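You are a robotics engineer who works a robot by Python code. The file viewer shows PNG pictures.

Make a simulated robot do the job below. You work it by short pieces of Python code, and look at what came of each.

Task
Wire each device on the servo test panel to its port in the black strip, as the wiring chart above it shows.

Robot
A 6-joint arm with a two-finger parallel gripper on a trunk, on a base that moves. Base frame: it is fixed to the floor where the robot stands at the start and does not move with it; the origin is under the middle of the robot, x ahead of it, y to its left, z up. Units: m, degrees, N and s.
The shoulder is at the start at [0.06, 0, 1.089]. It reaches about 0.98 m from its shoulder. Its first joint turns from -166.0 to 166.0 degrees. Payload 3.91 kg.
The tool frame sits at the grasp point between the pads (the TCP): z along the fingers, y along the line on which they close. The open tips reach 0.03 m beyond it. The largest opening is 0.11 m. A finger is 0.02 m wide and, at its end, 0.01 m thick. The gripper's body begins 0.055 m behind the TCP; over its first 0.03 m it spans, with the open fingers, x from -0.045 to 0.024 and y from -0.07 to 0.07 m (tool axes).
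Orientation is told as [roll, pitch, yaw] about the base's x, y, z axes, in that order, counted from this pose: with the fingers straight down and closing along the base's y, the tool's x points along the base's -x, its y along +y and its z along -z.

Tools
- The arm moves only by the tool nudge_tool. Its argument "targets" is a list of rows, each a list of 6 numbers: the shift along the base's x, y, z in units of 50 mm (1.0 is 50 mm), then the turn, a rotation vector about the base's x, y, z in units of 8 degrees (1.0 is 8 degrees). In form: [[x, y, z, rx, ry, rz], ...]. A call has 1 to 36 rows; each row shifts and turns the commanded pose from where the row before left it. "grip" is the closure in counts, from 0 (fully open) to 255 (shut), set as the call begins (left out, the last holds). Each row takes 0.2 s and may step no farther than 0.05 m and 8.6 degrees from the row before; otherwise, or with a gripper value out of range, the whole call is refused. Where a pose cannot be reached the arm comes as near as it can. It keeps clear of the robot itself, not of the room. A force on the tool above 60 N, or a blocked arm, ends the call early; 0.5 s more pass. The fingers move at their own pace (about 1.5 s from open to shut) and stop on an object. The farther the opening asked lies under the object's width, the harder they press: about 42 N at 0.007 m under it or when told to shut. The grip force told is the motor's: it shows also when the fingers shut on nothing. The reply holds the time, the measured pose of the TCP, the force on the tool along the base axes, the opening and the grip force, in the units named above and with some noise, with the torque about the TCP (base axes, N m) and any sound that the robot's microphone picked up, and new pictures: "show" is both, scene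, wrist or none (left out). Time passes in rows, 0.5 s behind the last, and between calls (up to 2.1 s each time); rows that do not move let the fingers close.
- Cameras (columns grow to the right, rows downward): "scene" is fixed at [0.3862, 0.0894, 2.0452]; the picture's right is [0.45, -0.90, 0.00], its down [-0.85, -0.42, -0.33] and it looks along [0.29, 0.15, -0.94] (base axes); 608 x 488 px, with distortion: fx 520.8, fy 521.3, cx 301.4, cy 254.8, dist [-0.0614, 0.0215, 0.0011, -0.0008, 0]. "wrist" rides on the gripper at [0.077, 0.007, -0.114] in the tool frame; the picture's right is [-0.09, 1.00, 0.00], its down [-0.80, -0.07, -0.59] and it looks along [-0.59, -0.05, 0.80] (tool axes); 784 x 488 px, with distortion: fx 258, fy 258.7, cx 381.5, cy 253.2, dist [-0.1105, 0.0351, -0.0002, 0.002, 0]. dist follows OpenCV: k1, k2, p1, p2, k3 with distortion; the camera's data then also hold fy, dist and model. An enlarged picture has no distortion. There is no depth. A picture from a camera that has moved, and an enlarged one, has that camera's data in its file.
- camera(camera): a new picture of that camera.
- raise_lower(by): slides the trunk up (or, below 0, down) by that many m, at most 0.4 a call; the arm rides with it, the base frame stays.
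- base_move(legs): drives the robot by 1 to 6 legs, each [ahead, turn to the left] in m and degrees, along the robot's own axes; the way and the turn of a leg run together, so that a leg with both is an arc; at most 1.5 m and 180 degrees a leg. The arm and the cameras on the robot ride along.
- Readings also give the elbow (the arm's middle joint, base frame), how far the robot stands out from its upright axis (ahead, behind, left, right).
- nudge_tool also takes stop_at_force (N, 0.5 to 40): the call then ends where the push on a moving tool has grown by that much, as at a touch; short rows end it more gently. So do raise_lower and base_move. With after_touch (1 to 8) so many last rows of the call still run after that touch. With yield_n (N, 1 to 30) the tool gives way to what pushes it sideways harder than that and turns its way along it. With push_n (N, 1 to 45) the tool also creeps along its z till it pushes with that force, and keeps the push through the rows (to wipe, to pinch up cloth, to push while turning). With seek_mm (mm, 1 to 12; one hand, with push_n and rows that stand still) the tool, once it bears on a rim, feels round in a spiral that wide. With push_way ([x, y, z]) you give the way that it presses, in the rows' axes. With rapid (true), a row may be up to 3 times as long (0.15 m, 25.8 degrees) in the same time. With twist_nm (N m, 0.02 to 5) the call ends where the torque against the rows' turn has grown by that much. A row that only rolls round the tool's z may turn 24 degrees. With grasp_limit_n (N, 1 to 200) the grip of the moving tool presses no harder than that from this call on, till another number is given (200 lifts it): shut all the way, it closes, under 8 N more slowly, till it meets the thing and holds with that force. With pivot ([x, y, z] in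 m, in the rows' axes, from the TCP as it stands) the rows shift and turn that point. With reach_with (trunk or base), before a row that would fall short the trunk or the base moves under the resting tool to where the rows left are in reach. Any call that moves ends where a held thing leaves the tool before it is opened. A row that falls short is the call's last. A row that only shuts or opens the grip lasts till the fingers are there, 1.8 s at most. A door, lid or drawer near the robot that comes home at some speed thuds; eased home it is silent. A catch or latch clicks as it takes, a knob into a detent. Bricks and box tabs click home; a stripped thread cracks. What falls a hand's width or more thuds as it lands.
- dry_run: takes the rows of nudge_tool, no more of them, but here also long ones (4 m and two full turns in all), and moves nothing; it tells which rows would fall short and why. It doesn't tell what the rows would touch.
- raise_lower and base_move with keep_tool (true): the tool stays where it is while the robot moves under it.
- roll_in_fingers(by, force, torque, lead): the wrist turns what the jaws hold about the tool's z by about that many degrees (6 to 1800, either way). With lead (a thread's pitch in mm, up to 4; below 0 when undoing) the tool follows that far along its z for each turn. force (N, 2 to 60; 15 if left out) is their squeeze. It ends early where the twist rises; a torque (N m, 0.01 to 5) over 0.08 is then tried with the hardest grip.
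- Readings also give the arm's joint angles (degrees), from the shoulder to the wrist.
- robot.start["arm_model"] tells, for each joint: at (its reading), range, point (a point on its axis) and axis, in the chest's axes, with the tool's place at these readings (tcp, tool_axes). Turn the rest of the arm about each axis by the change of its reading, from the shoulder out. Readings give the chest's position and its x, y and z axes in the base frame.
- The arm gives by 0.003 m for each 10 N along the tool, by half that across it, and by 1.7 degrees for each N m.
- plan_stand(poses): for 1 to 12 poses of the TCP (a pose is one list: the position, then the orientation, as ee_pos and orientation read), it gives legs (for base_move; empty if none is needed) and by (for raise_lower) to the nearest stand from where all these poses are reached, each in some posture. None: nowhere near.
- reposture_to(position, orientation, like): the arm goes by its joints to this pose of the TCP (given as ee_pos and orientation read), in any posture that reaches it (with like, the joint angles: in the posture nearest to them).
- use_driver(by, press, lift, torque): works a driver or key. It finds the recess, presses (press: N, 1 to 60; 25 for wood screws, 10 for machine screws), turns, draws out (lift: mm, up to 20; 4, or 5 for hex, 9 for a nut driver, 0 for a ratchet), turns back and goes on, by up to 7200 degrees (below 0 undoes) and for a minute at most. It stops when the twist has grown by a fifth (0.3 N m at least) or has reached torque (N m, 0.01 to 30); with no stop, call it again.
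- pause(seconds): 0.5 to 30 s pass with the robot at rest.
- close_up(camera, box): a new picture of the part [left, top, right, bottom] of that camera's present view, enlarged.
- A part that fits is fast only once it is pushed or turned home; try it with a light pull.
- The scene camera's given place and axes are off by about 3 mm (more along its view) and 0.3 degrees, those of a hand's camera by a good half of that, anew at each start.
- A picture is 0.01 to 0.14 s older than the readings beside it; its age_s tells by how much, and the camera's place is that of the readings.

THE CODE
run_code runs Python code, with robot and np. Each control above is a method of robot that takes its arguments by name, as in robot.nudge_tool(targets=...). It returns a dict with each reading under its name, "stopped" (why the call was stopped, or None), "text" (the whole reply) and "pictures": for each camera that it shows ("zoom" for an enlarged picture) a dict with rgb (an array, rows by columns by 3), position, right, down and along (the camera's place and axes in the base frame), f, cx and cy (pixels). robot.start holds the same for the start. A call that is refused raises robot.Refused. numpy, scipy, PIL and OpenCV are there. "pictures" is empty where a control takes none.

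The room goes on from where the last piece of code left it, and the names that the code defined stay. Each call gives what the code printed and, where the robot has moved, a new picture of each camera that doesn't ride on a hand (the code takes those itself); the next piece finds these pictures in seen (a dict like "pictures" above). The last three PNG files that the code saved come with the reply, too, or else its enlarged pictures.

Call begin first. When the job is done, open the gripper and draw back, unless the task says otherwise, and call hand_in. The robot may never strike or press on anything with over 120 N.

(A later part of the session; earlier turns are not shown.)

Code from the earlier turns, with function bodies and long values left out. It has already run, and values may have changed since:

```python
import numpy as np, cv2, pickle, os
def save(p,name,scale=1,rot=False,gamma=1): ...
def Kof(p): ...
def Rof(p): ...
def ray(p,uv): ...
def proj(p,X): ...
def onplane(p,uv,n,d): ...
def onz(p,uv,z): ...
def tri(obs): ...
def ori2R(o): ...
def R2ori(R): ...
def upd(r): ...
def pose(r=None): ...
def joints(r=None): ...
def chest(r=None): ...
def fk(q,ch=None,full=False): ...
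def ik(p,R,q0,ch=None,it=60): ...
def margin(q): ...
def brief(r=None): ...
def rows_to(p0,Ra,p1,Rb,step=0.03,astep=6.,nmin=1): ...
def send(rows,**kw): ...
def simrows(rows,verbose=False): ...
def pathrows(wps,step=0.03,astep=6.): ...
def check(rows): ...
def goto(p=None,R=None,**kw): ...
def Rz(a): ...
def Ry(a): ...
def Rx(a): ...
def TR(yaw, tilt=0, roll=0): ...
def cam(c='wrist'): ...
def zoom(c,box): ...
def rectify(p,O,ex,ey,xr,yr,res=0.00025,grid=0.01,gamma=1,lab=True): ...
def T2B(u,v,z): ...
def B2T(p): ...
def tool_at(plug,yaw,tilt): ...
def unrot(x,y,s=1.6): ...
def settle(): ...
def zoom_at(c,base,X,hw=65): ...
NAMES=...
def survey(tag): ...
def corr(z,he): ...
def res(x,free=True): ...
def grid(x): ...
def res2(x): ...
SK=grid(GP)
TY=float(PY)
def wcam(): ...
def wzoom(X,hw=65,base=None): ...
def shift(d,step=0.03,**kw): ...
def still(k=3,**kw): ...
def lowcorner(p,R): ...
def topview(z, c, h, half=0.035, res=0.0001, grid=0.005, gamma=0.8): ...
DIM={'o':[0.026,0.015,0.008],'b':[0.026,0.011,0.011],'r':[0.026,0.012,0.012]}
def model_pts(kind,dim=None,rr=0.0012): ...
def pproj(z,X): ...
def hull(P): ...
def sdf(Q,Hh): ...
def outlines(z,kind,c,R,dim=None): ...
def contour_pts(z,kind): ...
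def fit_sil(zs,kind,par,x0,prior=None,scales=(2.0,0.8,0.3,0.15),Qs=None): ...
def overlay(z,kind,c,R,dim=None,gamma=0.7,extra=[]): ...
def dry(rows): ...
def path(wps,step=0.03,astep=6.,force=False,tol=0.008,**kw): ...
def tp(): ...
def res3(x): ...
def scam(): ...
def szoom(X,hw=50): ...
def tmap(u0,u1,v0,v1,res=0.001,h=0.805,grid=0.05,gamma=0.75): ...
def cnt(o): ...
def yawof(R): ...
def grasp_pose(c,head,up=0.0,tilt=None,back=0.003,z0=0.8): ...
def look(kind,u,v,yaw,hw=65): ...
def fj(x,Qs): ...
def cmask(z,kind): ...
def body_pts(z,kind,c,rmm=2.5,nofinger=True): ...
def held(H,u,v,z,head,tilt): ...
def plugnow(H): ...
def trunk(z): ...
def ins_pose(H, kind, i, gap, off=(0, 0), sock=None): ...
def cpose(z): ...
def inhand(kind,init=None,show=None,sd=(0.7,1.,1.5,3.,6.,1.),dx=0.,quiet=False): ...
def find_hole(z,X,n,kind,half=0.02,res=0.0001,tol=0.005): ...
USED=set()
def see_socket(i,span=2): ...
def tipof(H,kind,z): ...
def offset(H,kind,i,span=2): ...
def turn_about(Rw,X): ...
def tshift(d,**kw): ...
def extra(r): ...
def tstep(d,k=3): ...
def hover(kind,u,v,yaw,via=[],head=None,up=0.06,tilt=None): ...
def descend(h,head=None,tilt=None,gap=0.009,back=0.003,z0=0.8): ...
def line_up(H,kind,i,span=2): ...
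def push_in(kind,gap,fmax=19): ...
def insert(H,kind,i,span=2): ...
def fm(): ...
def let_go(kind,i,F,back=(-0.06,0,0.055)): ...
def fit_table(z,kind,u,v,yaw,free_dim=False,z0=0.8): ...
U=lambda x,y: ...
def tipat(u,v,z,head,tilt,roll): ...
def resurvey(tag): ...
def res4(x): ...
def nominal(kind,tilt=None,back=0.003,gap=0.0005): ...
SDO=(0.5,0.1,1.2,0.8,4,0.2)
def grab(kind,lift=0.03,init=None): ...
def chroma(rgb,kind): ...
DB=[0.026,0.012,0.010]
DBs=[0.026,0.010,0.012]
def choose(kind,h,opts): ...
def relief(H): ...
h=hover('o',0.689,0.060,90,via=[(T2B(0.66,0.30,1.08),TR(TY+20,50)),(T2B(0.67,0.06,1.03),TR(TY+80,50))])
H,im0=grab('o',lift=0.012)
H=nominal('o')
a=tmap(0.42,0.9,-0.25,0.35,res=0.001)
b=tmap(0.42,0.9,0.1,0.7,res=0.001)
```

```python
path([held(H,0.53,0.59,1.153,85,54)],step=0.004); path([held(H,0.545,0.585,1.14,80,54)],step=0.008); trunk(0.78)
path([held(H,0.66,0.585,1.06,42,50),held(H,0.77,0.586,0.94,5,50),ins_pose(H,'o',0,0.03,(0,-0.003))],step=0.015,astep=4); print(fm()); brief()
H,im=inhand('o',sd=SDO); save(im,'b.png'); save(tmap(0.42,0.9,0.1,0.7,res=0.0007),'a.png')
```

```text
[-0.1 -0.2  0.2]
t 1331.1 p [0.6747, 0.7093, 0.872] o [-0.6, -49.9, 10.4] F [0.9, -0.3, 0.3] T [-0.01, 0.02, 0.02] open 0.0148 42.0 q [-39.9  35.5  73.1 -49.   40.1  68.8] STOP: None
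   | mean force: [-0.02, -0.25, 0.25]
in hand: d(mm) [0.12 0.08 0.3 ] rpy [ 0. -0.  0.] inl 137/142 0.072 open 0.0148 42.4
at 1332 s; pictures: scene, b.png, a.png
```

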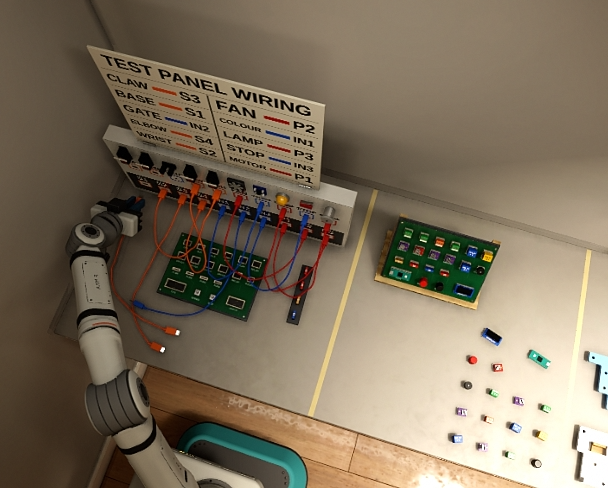

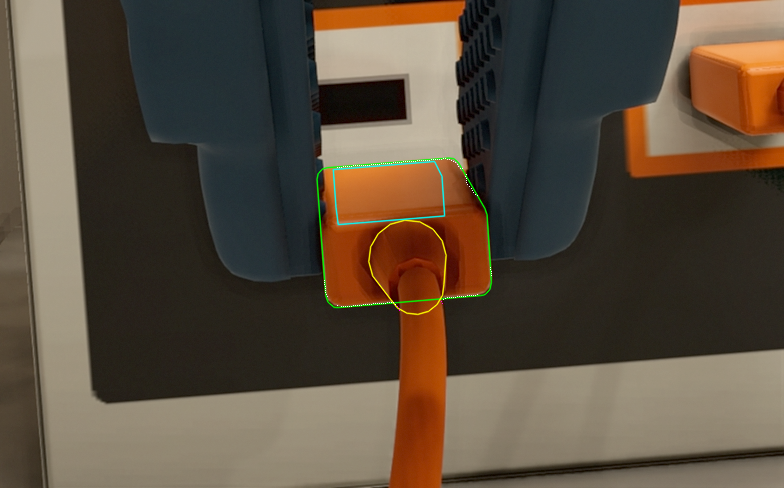

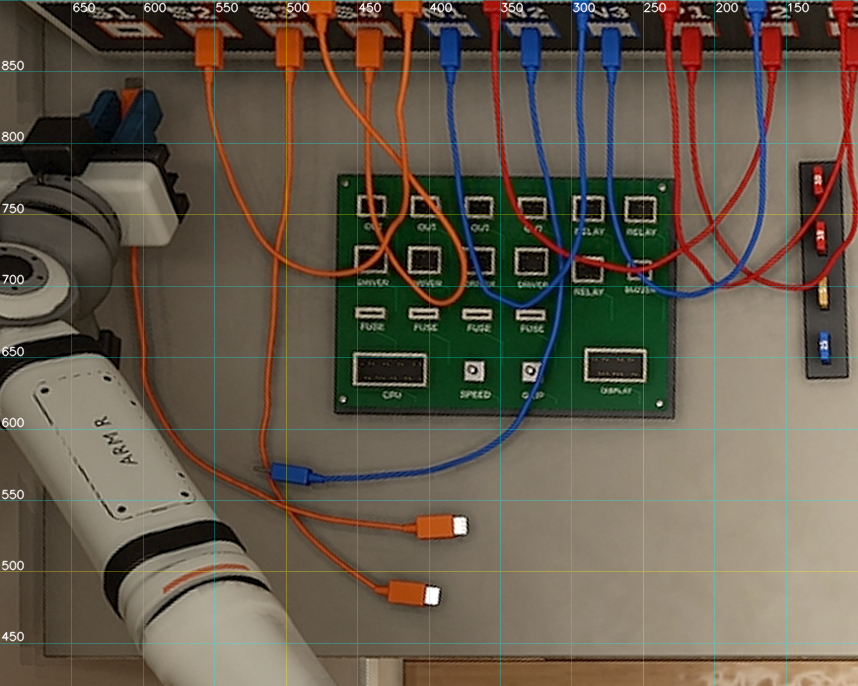

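```python
import inspect
r=tshift([0,0.0025,0])
H,im=inhand('o',sd=SDO)
save(im,'a.png',1.0)
save(szoom(SK[0]),'b.png',1.2)
```

```text
in hand: d(mm) [0.12 0.09 0.31] rpy [ 0.  -0.1  0.1] inl 138/143 0.071 open 0.0148 42.4
at 1333 s; pictures: scene, a.png, b.png
```

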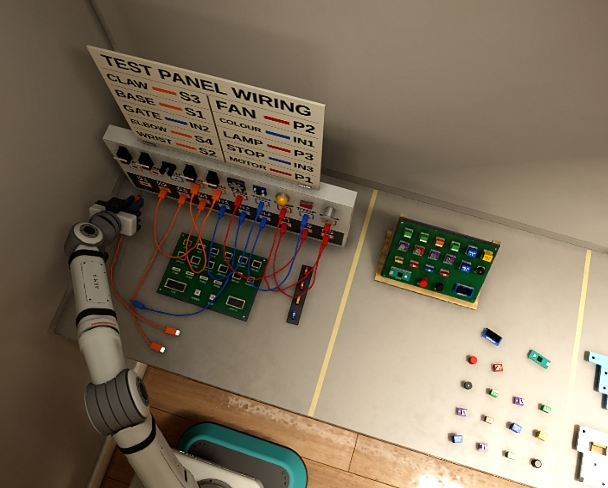

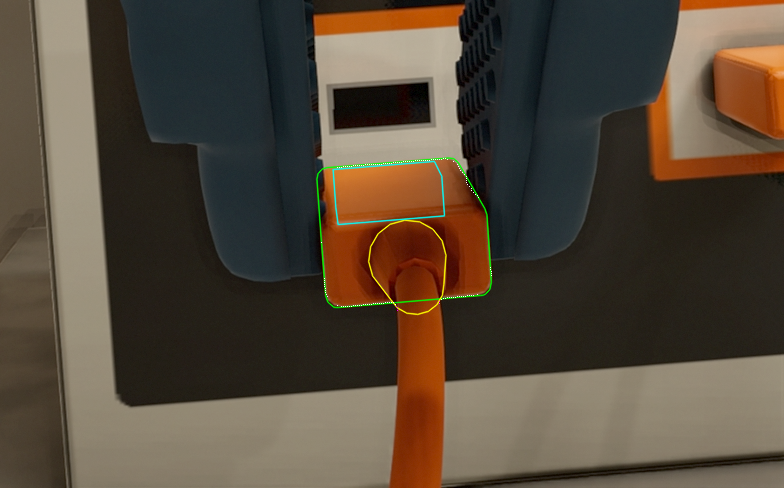

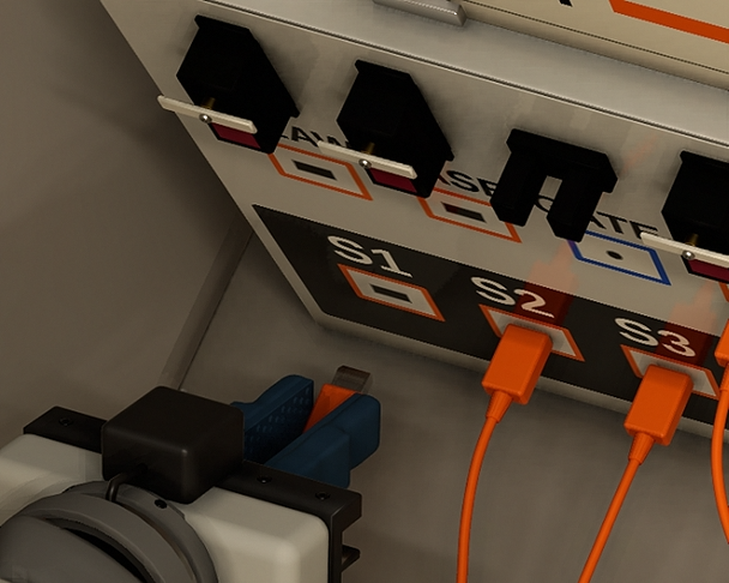

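```python
im=insert(H,'o',0,span=3)
save(im,'a.png',1.0)
save(szoom(SK[0]),'b.png',1.2)
```

```text
socket - tip (mm) [29.46 -1.45  4.71] plug rpy [-0.4  0.1  0.2] [(0, [0.09, -0.01])]
no hole seen
no hole seen
['heard: snap']
1:-0.0 3:2.0 5:4.6 7:7.0 9:9.0 11:8.1* 13:9.1 15:14.3 | F [-14.3  -0.3  -0.9] est depth 10.2 snap True
pull [2.2 1.1 0.6]
at 1354 s; pictures: scene, a.png, b.png
```

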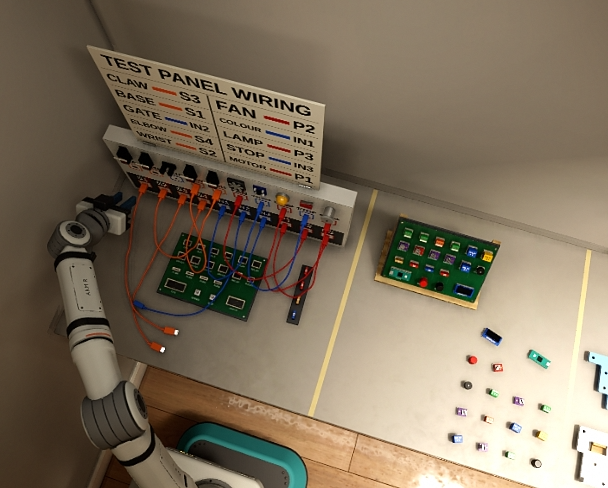

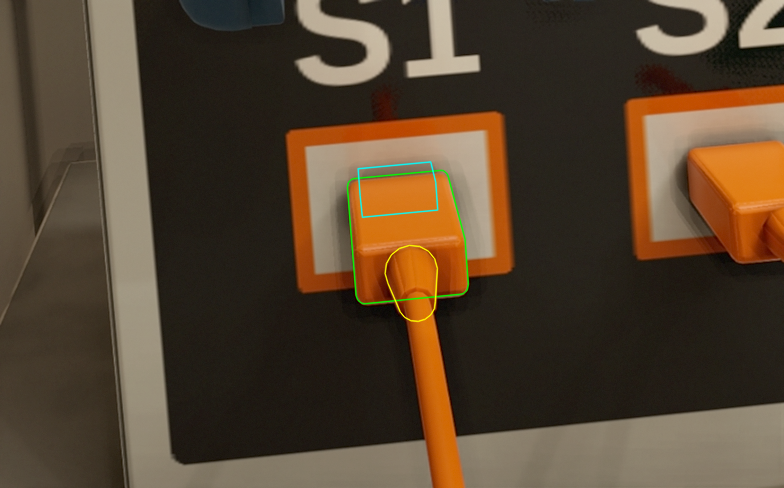

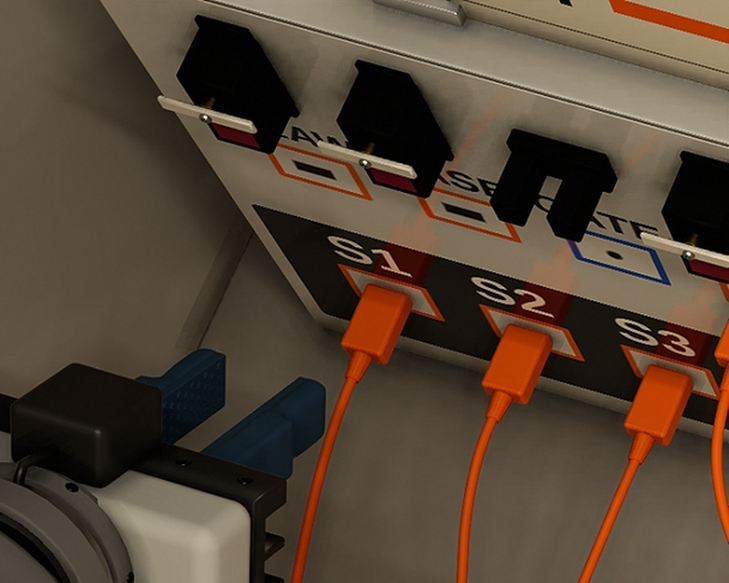

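```python
m=tmap(0.42,0.88,0.28,0.68,0.0005)
print(type(m), getattr(m,'shape',None))
save(m,'a.png',1.0)
save(szoom(T2B(0.53,0.45,0.81)),'b.png',1.2)
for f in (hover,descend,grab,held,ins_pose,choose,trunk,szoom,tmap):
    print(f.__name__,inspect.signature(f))
print(USED)
```

```text
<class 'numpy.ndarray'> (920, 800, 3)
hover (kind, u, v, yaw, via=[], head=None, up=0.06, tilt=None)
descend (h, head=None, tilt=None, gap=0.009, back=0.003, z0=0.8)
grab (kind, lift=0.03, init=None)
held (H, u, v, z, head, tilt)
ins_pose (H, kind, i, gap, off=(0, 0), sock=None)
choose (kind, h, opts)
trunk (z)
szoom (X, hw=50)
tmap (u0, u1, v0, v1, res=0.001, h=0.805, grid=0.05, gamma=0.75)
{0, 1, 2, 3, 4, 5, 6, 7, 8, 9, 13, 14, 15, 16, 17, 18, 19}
at 1354 s; pictures: a.png, b.png
```

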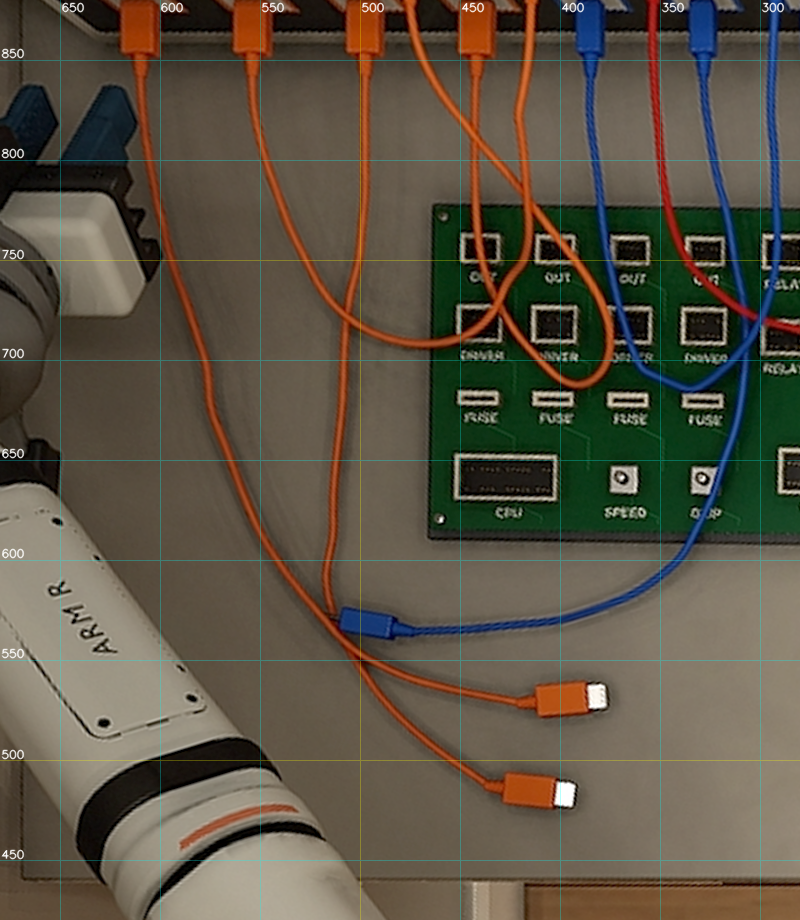

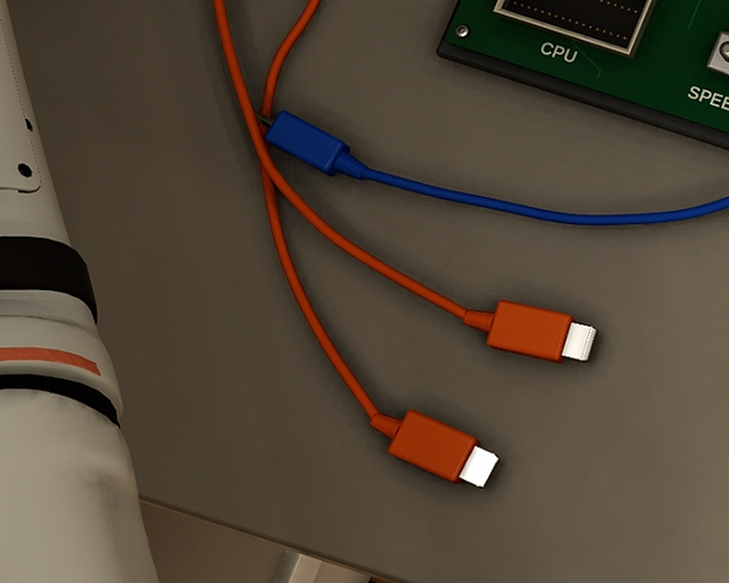

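```python
r=robot.nudge_tool(targets=[[0]*6])
print(B2T(np.array(r['ee_pos'])), r['orientation'] if 'orientation' in r else r.keys())
try:
    h=hover('o',0.531,0.398,-88,via=[(T2B(0.72,0.55,1.02),TR(TY,50)),(T2B(0.62,0.46,1.02),TR(TY-45,50)),(T2B(0.54,0.42,0.98),TR(TY-88,50))])
    save(h['im'],'a.png',1.0)
except Exception as e:
    print('ERR',e)
```

```text
[0.7658 0.5844 0.9322] [0.1, -49.9, 9.5]
plug [0.5299 0.3967 0.8045] yaw -85.3 180 0.120
at 1360 s; pictures: scene, a.png
```

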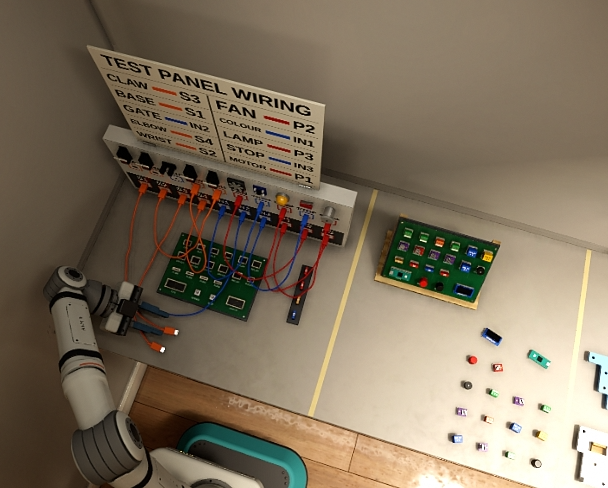

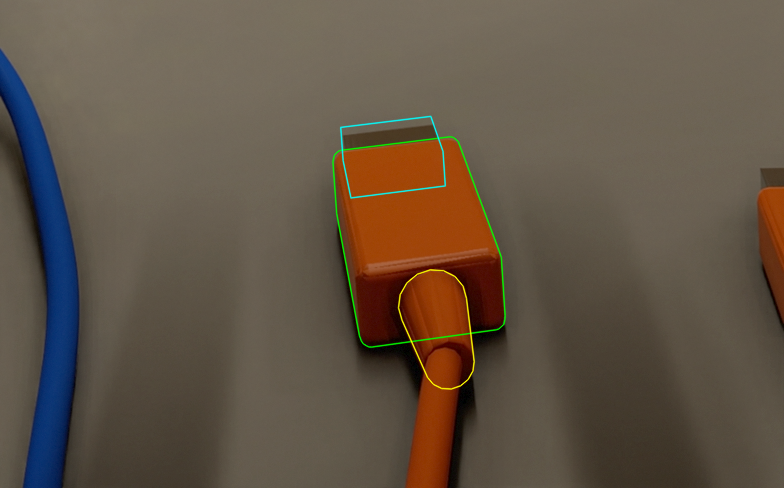

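```python
descend(h)
H,im=grab('o')
save(im,'a.png',1.0)
save(szoom(T2B(0.55,0.47,0.82),70),'b.png',1.2)
```

```text
touch at 0.8000 F [0.57, -0.37, 1.29]
open 0.0145 F [-0.18, -0.17, 0.91]
in hand: d(mm) [-0.02  0.02 -0.23] rpy [ 0.2 -0.2  0.1] inl 111/124 0.075 open 0.0145 42.2
at 1369 s; pictures: scene, a.png, b.png
```

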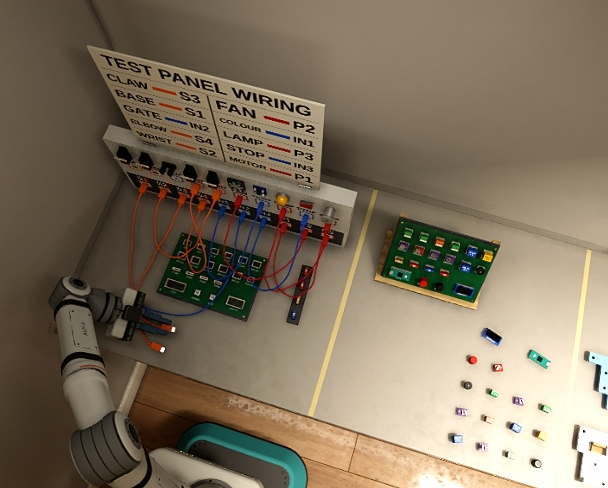

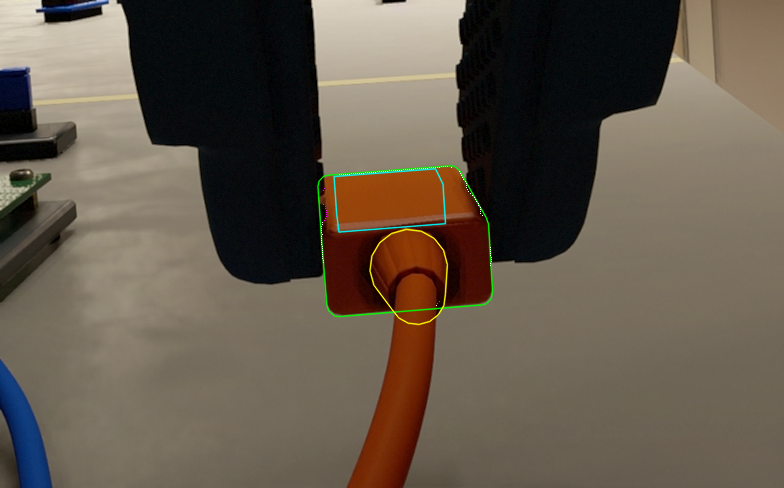

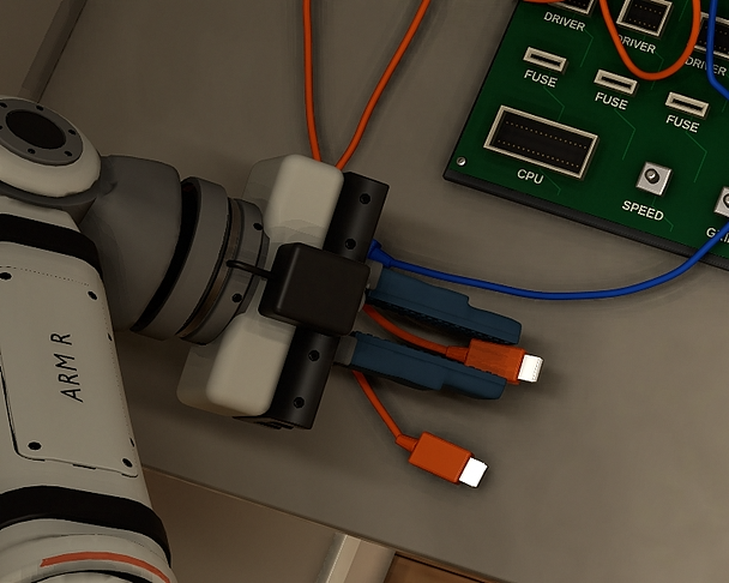

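```python
am=robot.start['arm_model']
js=am['joints'] if isinstance(am,dict) and 'joints' in am else am
print(type(am), list(am.keys()) if isinstance(am,dict) else len(am))
try:
    tcp=np.array(am['tcp'])
    for j in js: print(np.round(np.linalg.norm(np.array(j['point'])-tcp),3), j['range'])
except Exception as e: print(e, am)
wps=[held(H,0.53,0.397,0.835,-85,50),held(H,0.56,0.41,0.90,-75,50),held(H,0.61,0.45,1.0,-50,50),held(H,0.68,0.50,1.07,-22,50),held(H,0.77,0.532,1.07,0,50)]
for p,R in wps:
    Rm=R.as_matrix() if hasattr(R,'as_matrix') else R
    print(np.round(B2T(p),3), np.round(B2T(p-0.26*Rm[:,2]),3), np.round(np.linalg.norm(B2T(p)-np.array([0.83,0.586,0.856])),3))
```

```text
<class 'dict'> ['at', 'range', 'point', 'axis', 'slides', 'tcp', 'tool_axes']
string indices must be integers, not 'str' {'at': [31.81, 4.38, 0.0, 95.97, 0.0, 79.65, -31.81], 'range': [[-164.0, 164.0], [-84.0, 118.0], [0.0, 0.0], [2.0, 147.0], [-164.0, 164.0], [-115.0, 115.0], [-172.0, 172.0]], 'point': [[0.0599, 0.0, -0.1598], [0.0599, 0.0, 0.0002], [0.0677, -0.0048, 0.1198], [0.1179, -0.036, 0.3961], [0.2227, -0.101, 0.412], [0.433, -0.2314, 0.3668], [0.433, -0.2314, 0.2968]], 'axis': [[0.0001, 0.0, -1.0], [0.5271, 0.8498, 0.0], [0.0, 0.0, 0.0], [0.5271, 0.8498, 0.0], [0.836, -0.5185, -0.1797], [0.5271, 0.8498, 0.0], [0.0, 0.0, -1.0]], 'slides': [False, False, False, False, False, False, False], 'tcp': [0.433, -0.2314, 0.1618], 'tool_axes': [[-1.0, 0.0, 0.0], [0.0, 1.0, 0.0], [0.0, 0.0, -1.0]]}
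[0.528 0.416 0.857] [0.511 0.615 1.025] 0.346
[0.555 0.429 0.922] [0.503 0.621 1.09 ] 0.324
[0.597 0.465 1.022] [0.469 0.617 1.19 ] 0.311
[0.662 0.507 1.092] [0.477 0.582 1.26 ] 0.301
[0.75  0.532 1.092] [0.551 0.532 1.26 ] 0.255
at 1369 s; pictures: none, as the robot has not moved
```

```python
r=path(wps[1:],step=0.012,astep=3)
print(fm())
save(szoom(T2B(0.68,0.52,0.9),90),'a.png',1.2)
```

```text
[ 0.1 -0.3 -0.1]
at 1377 s; pictures: scene, a.png
```

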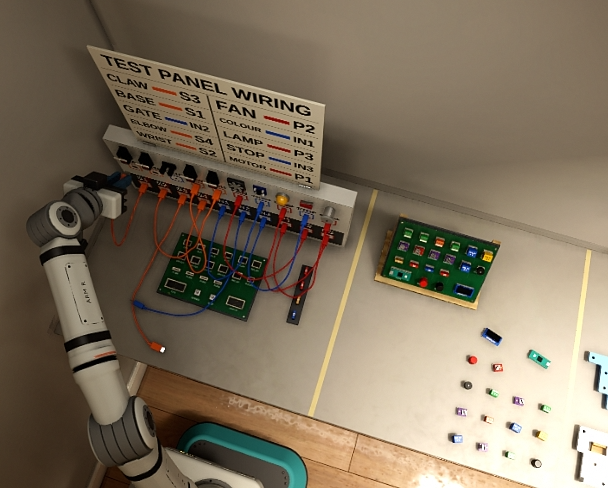

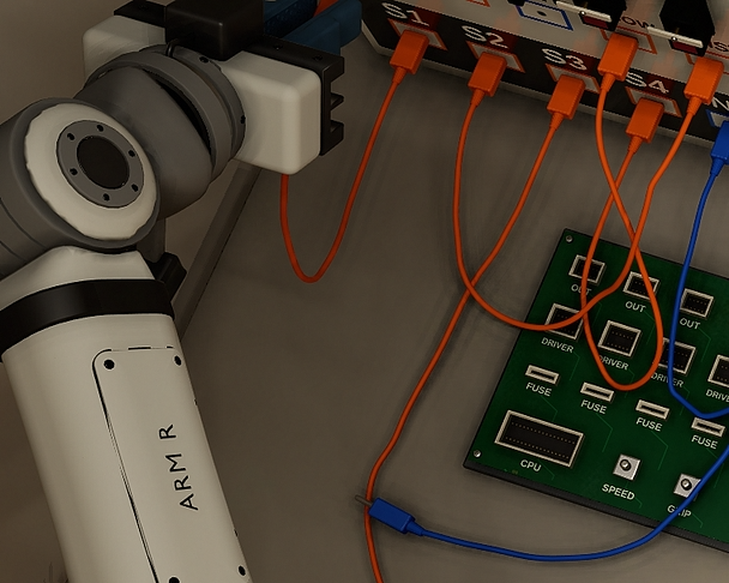

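```python
print(NAMES[11],np.round(B2T(SK[11]),4))
r=path([held(H,0.785,0.532,0.97,0,50),ins_pose(H,'o',11,0.03,(0,-0.003))],step=0.012,astep=3)
H,im=inhand('o',sd=SDO)
save(im,'a.png',1.0)
save(szoom(SK[11]),'b.png',1.2)
```

```text
BASE [0.859  0.5317 0.9461]
in hand: d(mm) [-0.3   0.09 -0.15] rpy [ 0.4 -0.1  0.1] inl 196/214 0.071 open 0.0145 41.9
at 1380 s; pictures: scene, a.png, b.png
```

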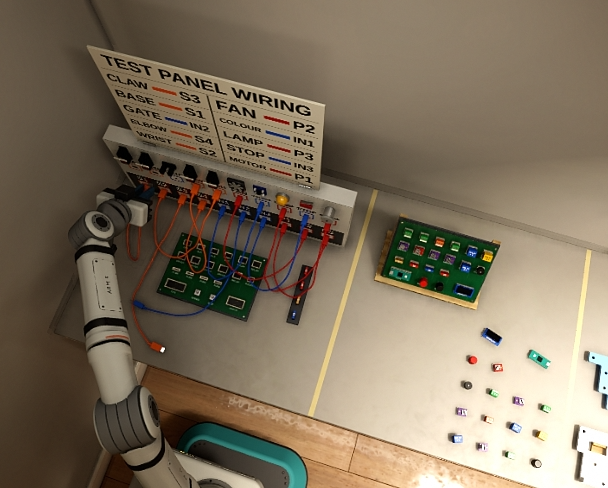

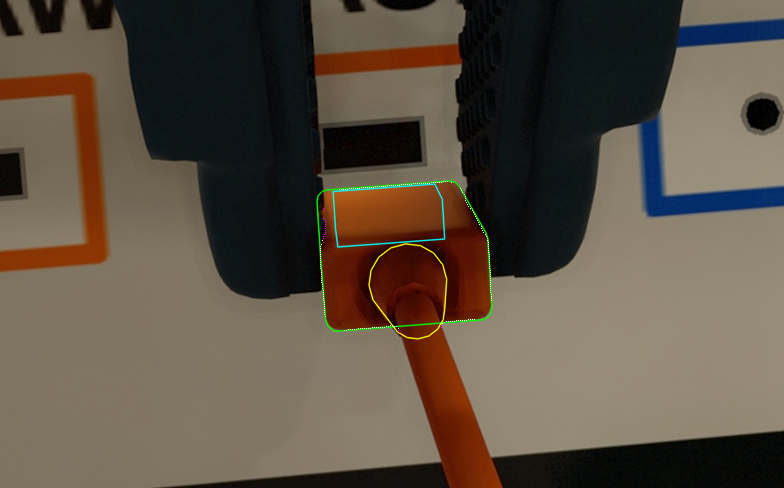

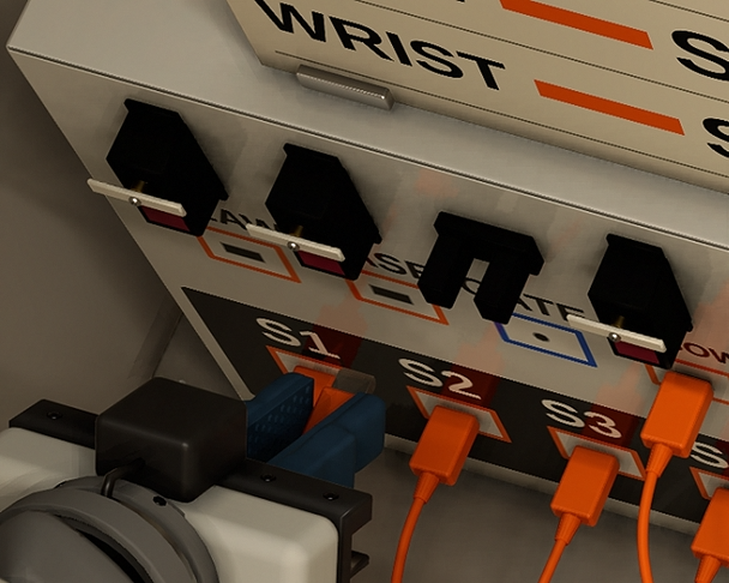

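```python
tshift([0,0.0015,0])
im=insert(H,'o',11,span=2)
save(im,'a.png',1.0)
save(szoom(SK[11]),'b.png',1.2)
```

```text
socket - tip (mm) [28.57 -1.34  2.11] plug rpy [ 0.6  0.3 -0. ] [(11, [-1.15, -0.56]), (10, [-1.02, -0.51]), (12, [-1.41, -0.64])]
socket - tip (mm) [12.21 -0.17  0.28] plug rpy [0.  0.2 0.1] [(10, [1.2, -0.26]), (12, [0.92, -0.26])]
socket - tip (mm) [ 3.09 -0.1  -0.16] plug rpy [0.  0.1 0.1] [(10, [-0.23, -0.06]), (12, [0.07, -0.1])]
['heard: snap']
1:-0.2 3:1.0 5:3.8 7:5.6 9:9.1 11:7.9 13:7.9* 15:10.9 17:16.3 | F [-16.3  -0.3  -1.8] est depth 11.6 snap True
pull [ 1.6  0.7 -1.2]
at 1405 s; pictures: scene, a.png, b.png
```

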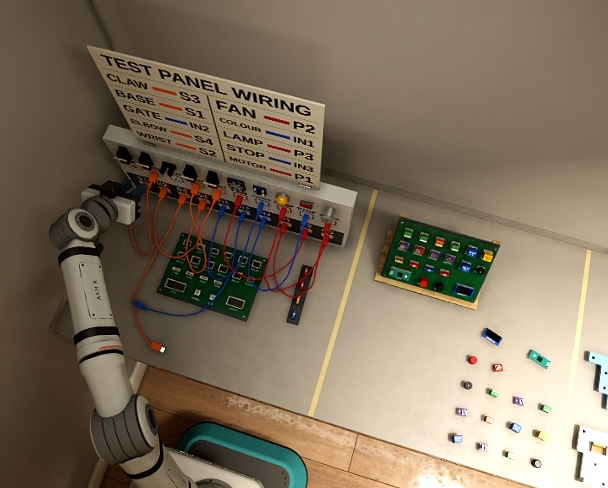

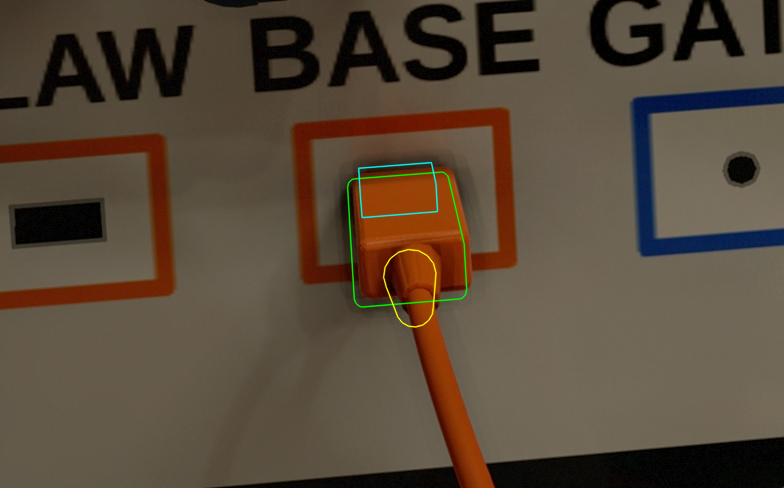

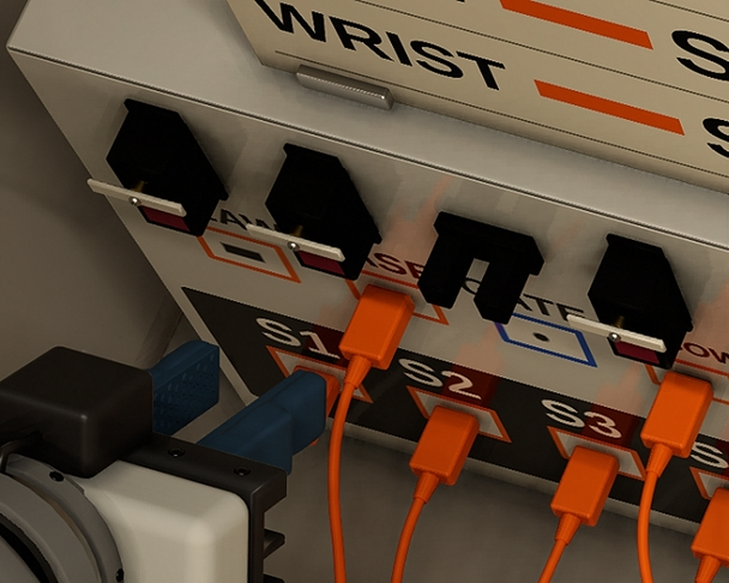

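```python
DIM['b']=DB
try:
    h=hover('b',0.568,0.498,83,via=[(T2B(0.72,0.52,1.07),TR(TY,50)),(T2B(0.63,0.48,1.04),TR(TY+40,50)),(T2B(0.57,0.47,0.98),TR(TY+83,50))])
    save(h['im'],'a.png',1.0)
    print({k:(v if np.size(v)<20 else '..') for k,v in h.items() if k!='im'})
except Exception as e:
    print('ERR',e)
```

```text
plug [0.5676 0.4956 0.805 ] yaw 79.6 204 0.103
{'kind': 'b', 'c': array([0.4743, 0.5855, 0.805 ]), 'yaw': np.float64(79.63271682780169), 'pc': array([0.4779, 0.5679, 0.8859]), 'Rc': array([[ 0.0273, -0.9988, -0.0403],
       [-0.6412, -0.0484,  0.7659],
       [-0.7669,  0.0049, -0.6417]]), 'z': {'position': array([0.4763, 0.4313, 0.9008]), 'right': array([-0.9972,  0.0088,  0.0743]), 'down': array([0.0747, 0.0585, 0.9955]), 'along': array([ 0.0044,  0.9982, -0.059 ]), 'f': 1411.8, 'cx': 408.6, 'cy': 1004.0, 'age_s': 0.044, 'rgb': array([[[45, 38, 26],
        [47, 39, 28],
        [47, 38, 27],
        ...,
        [63, 54, 40],
        [63, 54, 41],
        [63, 54, 41]],

       [[45, 37, 25],
        [47, 38, 26],
        [46, 37, 26],
        ...,
        [64, 55, 42],
        [62, 53, 41],
        [63, 55, 41]],

       [[46, 38, 26],
        [46, 37, 26],
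        [46, 37, 26],
        ...,
        [64, 55, 42],
        [63, 53, 41],
        [62, 53, 41]],

       ...,

       [[92, 81, 66],
        [92, 81, 66],
        [93, 82, 66],
        ...,
        [88, 76, 61],
        [87, 76, 60],
        [88, 77, 61]],

       [[92, 82, 67],
        [92, 80, 65],
        [93, 81, 65],
        ...,
        [89, 78, 63],
        [89, 78, 62],
        [89, 79, 62]],

       [[92, 81, 66],
        [93, 82, 66],
        [92, 80, 65],
        ...,
        [89, 78, 62],
        [88, 78, 62],
        [88, 79, 62]]], shape=(488, 784, 3), dtype=uint8)}}
at 1410 s; pictures: scene, a.png
```

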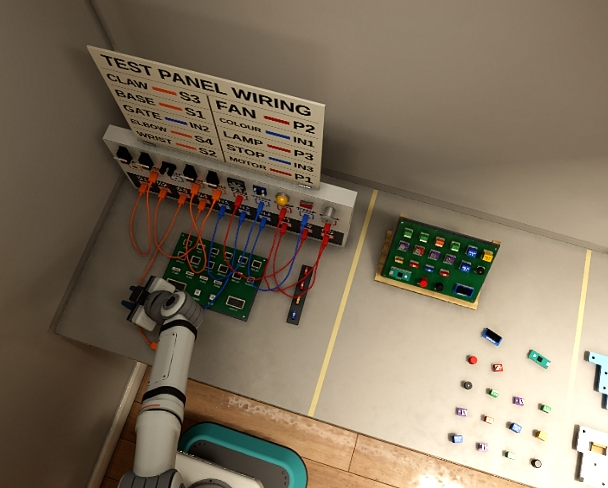

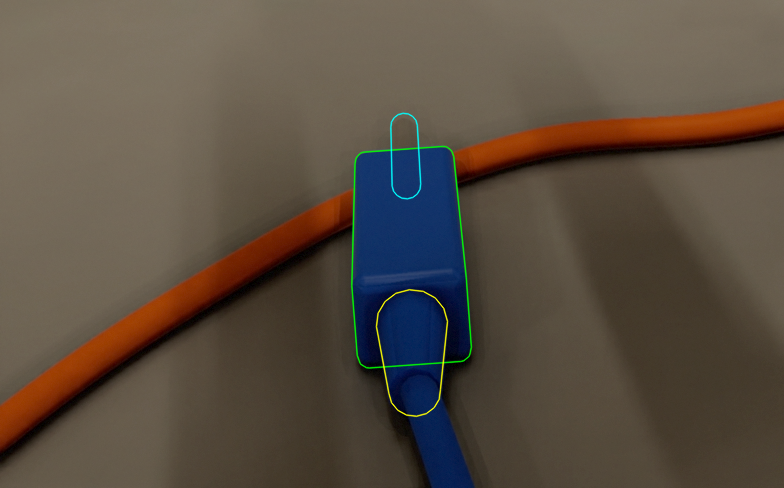

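```python
z=h['z']
def bp(z,px,py,zz):
    d=z['along']+z['right']*(px-z['cx'])/z['f']+z['down']*(py-z['cy'])/z['f']
    return z['position']+d*(zz-z['position'][2])/d[2]
a=np.radians(h['yaw']+TY); ex=np.array([np.cos(a),np.sin(a),0]); ey=np.array([-np.sin(a),np.cos(a),0])
for px,py in [(340,212),(300,228),(250,255),(200,285),(100,345),(480,155),(550,138),(650,127)]:
    P=bp(z,px,py,0.802)-h['c']; print(px,py,np.round([P@ex*1e3,P@ey*1e3],1))
print(DB,DBs)
```

```text
340 212 [-0.6 -3.7]
300 228 [ 1.8 -8.4]
250 255 [  6.3 -14.6]
200 285 [ 11.6 -21.3]
100 345 [ 23.5 -36. ]
480 155 [-8.7 11.7]
550 138 [-10.6  19.1]
650 127 [-11.2  29.6]
[0.026, 0.012, 0.01] [0.026, 0.01, 0.012]
at 1410 s; pictures: none, as the robot has not moved
```

```python
for px,py in [(340,212),(300,228),(250,255),(200,285),(100,345),(480,155),(550,138),(650,127)]:
    P=bp(z,783-px,487-py,0.802)-h['c']; print(px,py,np.round([P@ex*1e3,P@ey*1e3],1))
```

```text
340 212 [13.2  8.3]
300 228 [10.5 13.1]
250 255 [ 5.7 18.7]
200 285 [ 0.7 24. ]
100 345 [-8.4 33.6]
480 155 [23.9 -9.7]
550 138 [ 26.8 -19.2]
650 127 [ 27.7 -32.6]
at 1410 s; pictures: none, as the robot has not moved
```

```python
descend(h,gap=0.0045)
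save(wcam()['rgb'] if isinstance(wcam(),dict) else wcam(),'a.png',1.0,rot=2) if False else None
z=wzoom(h['c'],0.03) if False else None
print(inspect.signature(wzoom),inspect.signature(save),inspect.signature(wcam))
```

```text
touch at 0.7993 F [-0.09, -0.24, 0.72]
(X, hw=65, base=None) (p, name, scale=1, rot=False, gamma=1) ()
at 1416 s; pictures: scene, 2346_zoom.png
```

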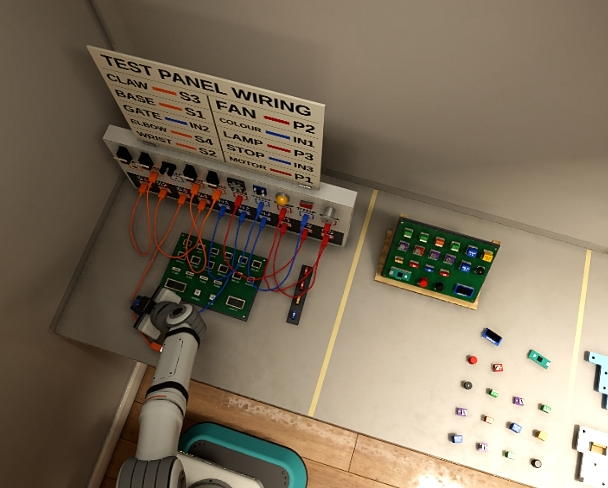

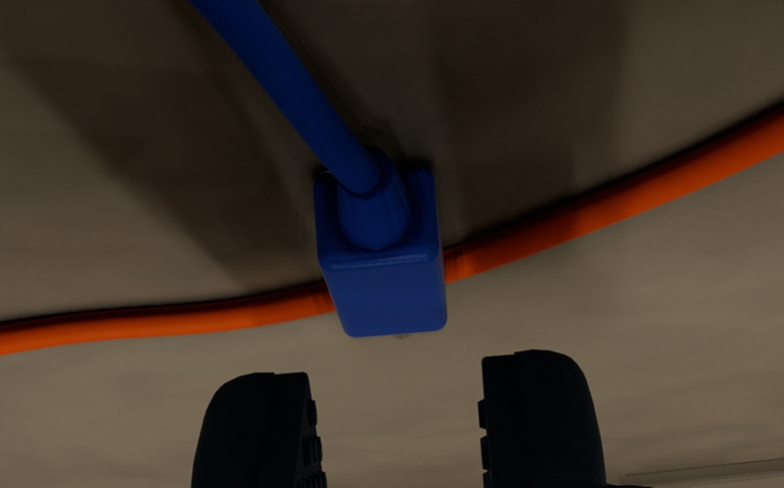

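```python
H,im=grab('b')
save(im,'a.png',1.0)
save(wcam(),'b.png',1.0,rot=True)
```

```text
open 0.0104 F [0.31, 0.15, 1.0]
in hand: d(mm) [ 0.28 -0.03 -0.14] rpy [-0.4  0.4 -0. ] inl 133/158 0.101 open 0.0104 41.9
at 1419 s; pictures: scene, a.png, b.png
```

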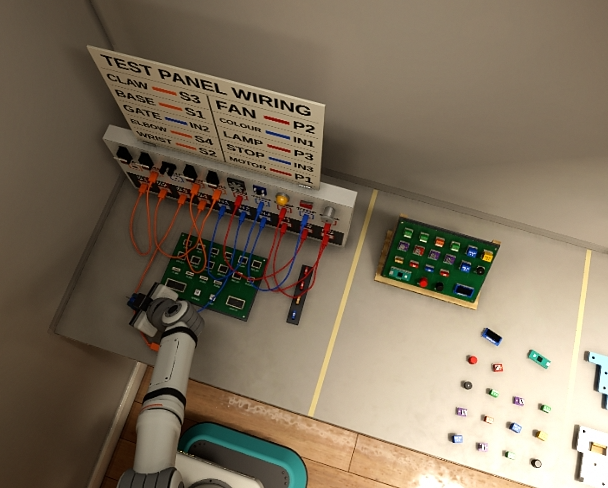

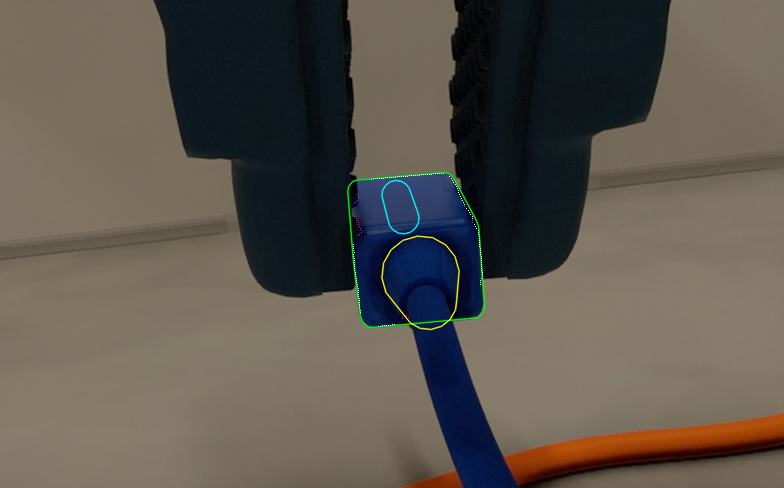

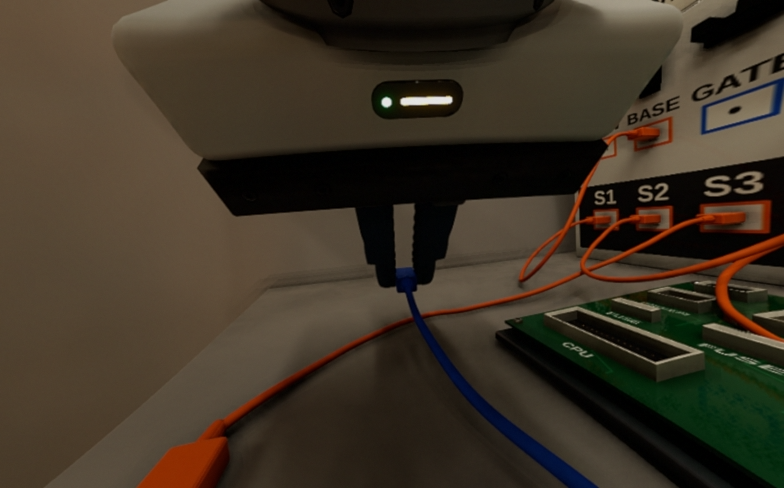

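```python
r=path([held(H,0.58,0.48,0.90,72,50),held(H,0.62,0.46,0.98,48,50),held(H,0.69,0.46,1.03,22,50)],step=0.012,astep=3)
print(fm())
save(szoom(T2B(0.72,0.32,0.85),90),'a.png',1.2)
save(wcam(),'b.png',1.0,rot=True)
```

```text
[-0.3 -0.1 -0. ]
at 1424 s; pictures: scene, a.png, b.png
```

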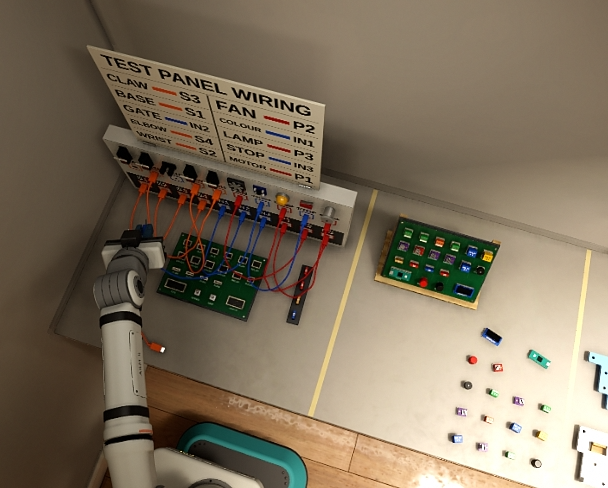

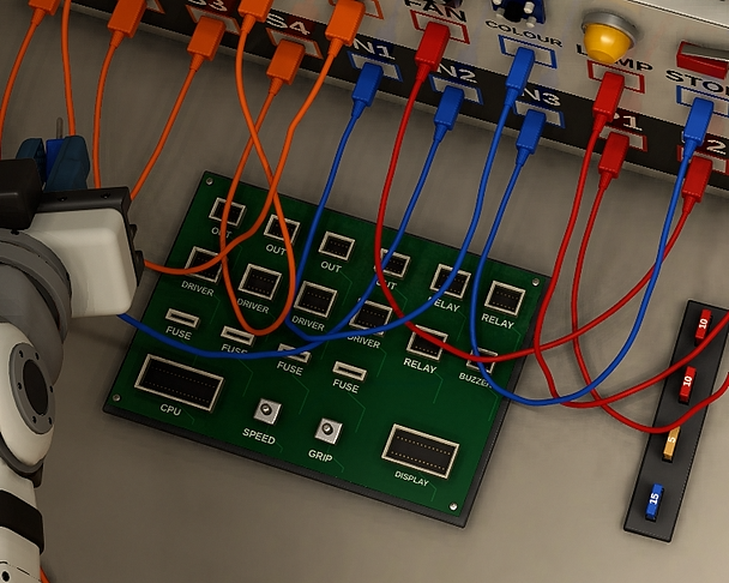

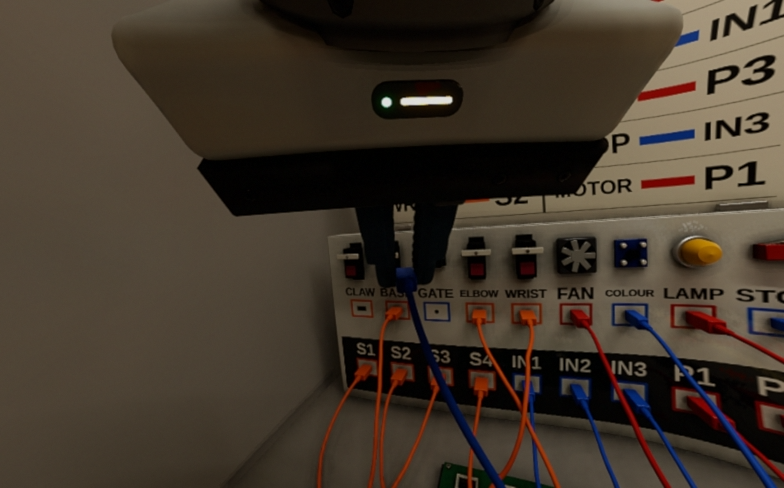

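```python
print(NAMES[12],np.round(B2T(SK[12]),4))
H0=H
r=path([held(H,0.76,0.478,1.03,0,50),held(H,0.78,0.478,0.97,0,50),ins_pose(H,'b',12,0.03,(0,-0.003))],step=0.012,astep=3)
print(fm())
H,im=inhand('b',sd=SDO)
save(im,'a.png',1.0)
save(szoom(SK[12]),'b.png',1.2)
```

```text
GATE [0.859  0.4776 0.9461]
[ 0.4 -0.1 -0.3]
in hand: d(mm) [0.19 0.01 0.21] rpy [ 0.1  2.6 -0. ] inl 44/108 0.085 open 0.0104 41.9
at 1429 s; pictures: scene, a.png, b.png
```

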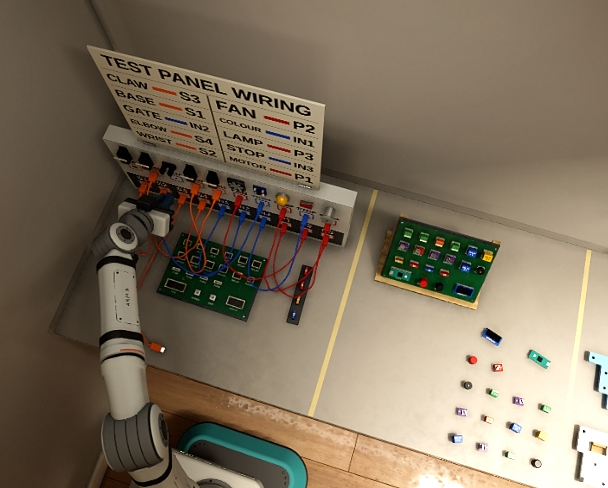

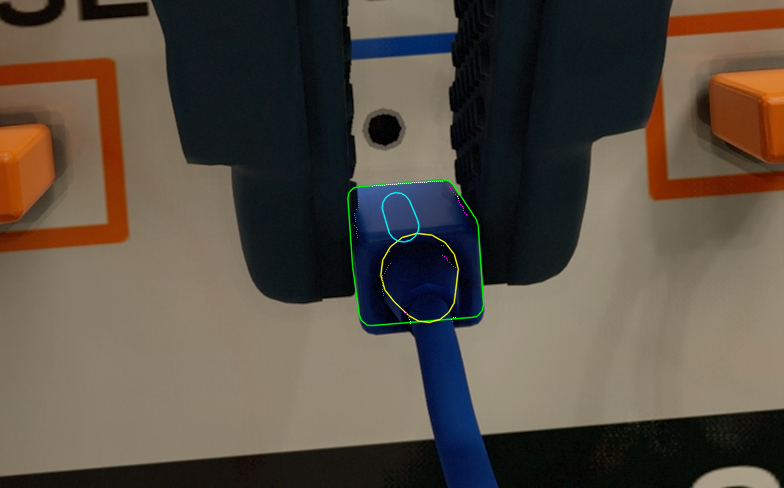

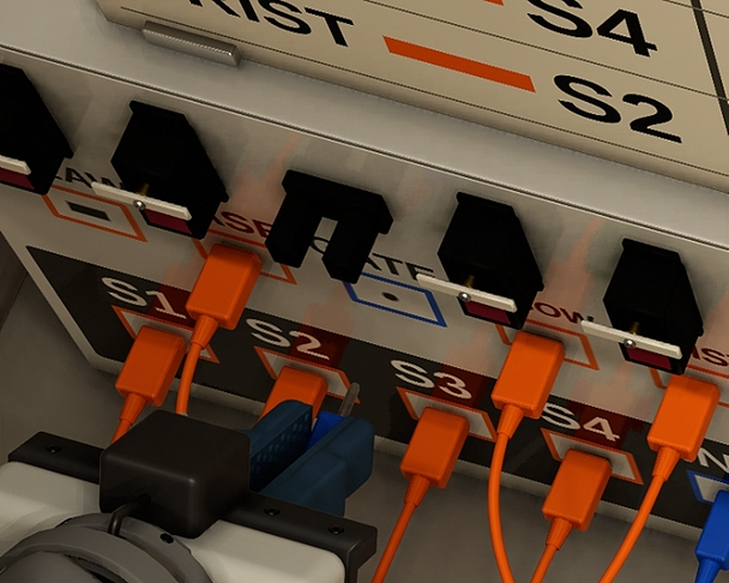

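```python
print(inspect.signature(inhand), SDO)
Hb=H
try:
    H2,im=inhand('b',init=H0,sd=SDO)
    save(im,'a.png',1.0)
except Exception as e: print(e)
print(H0); print(Hb)
```

```text
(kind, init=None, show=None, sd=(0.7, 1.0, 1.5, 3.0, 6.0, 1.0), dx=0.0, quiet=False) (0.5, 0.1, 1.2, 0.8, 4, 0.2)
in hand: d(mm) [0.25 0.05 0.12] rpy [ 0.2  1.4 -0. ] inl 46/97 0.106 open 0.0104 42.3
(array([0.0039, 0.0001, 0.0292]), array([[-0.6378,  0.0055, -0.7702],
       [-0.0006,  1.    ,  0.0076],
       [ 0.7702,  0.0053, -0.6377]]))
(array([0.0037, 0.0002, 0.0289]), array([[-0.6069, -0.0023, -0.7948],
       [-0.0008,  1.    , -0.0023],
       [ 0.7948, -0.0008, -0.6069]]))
at 1430 s; pictures: scene, a.png
```

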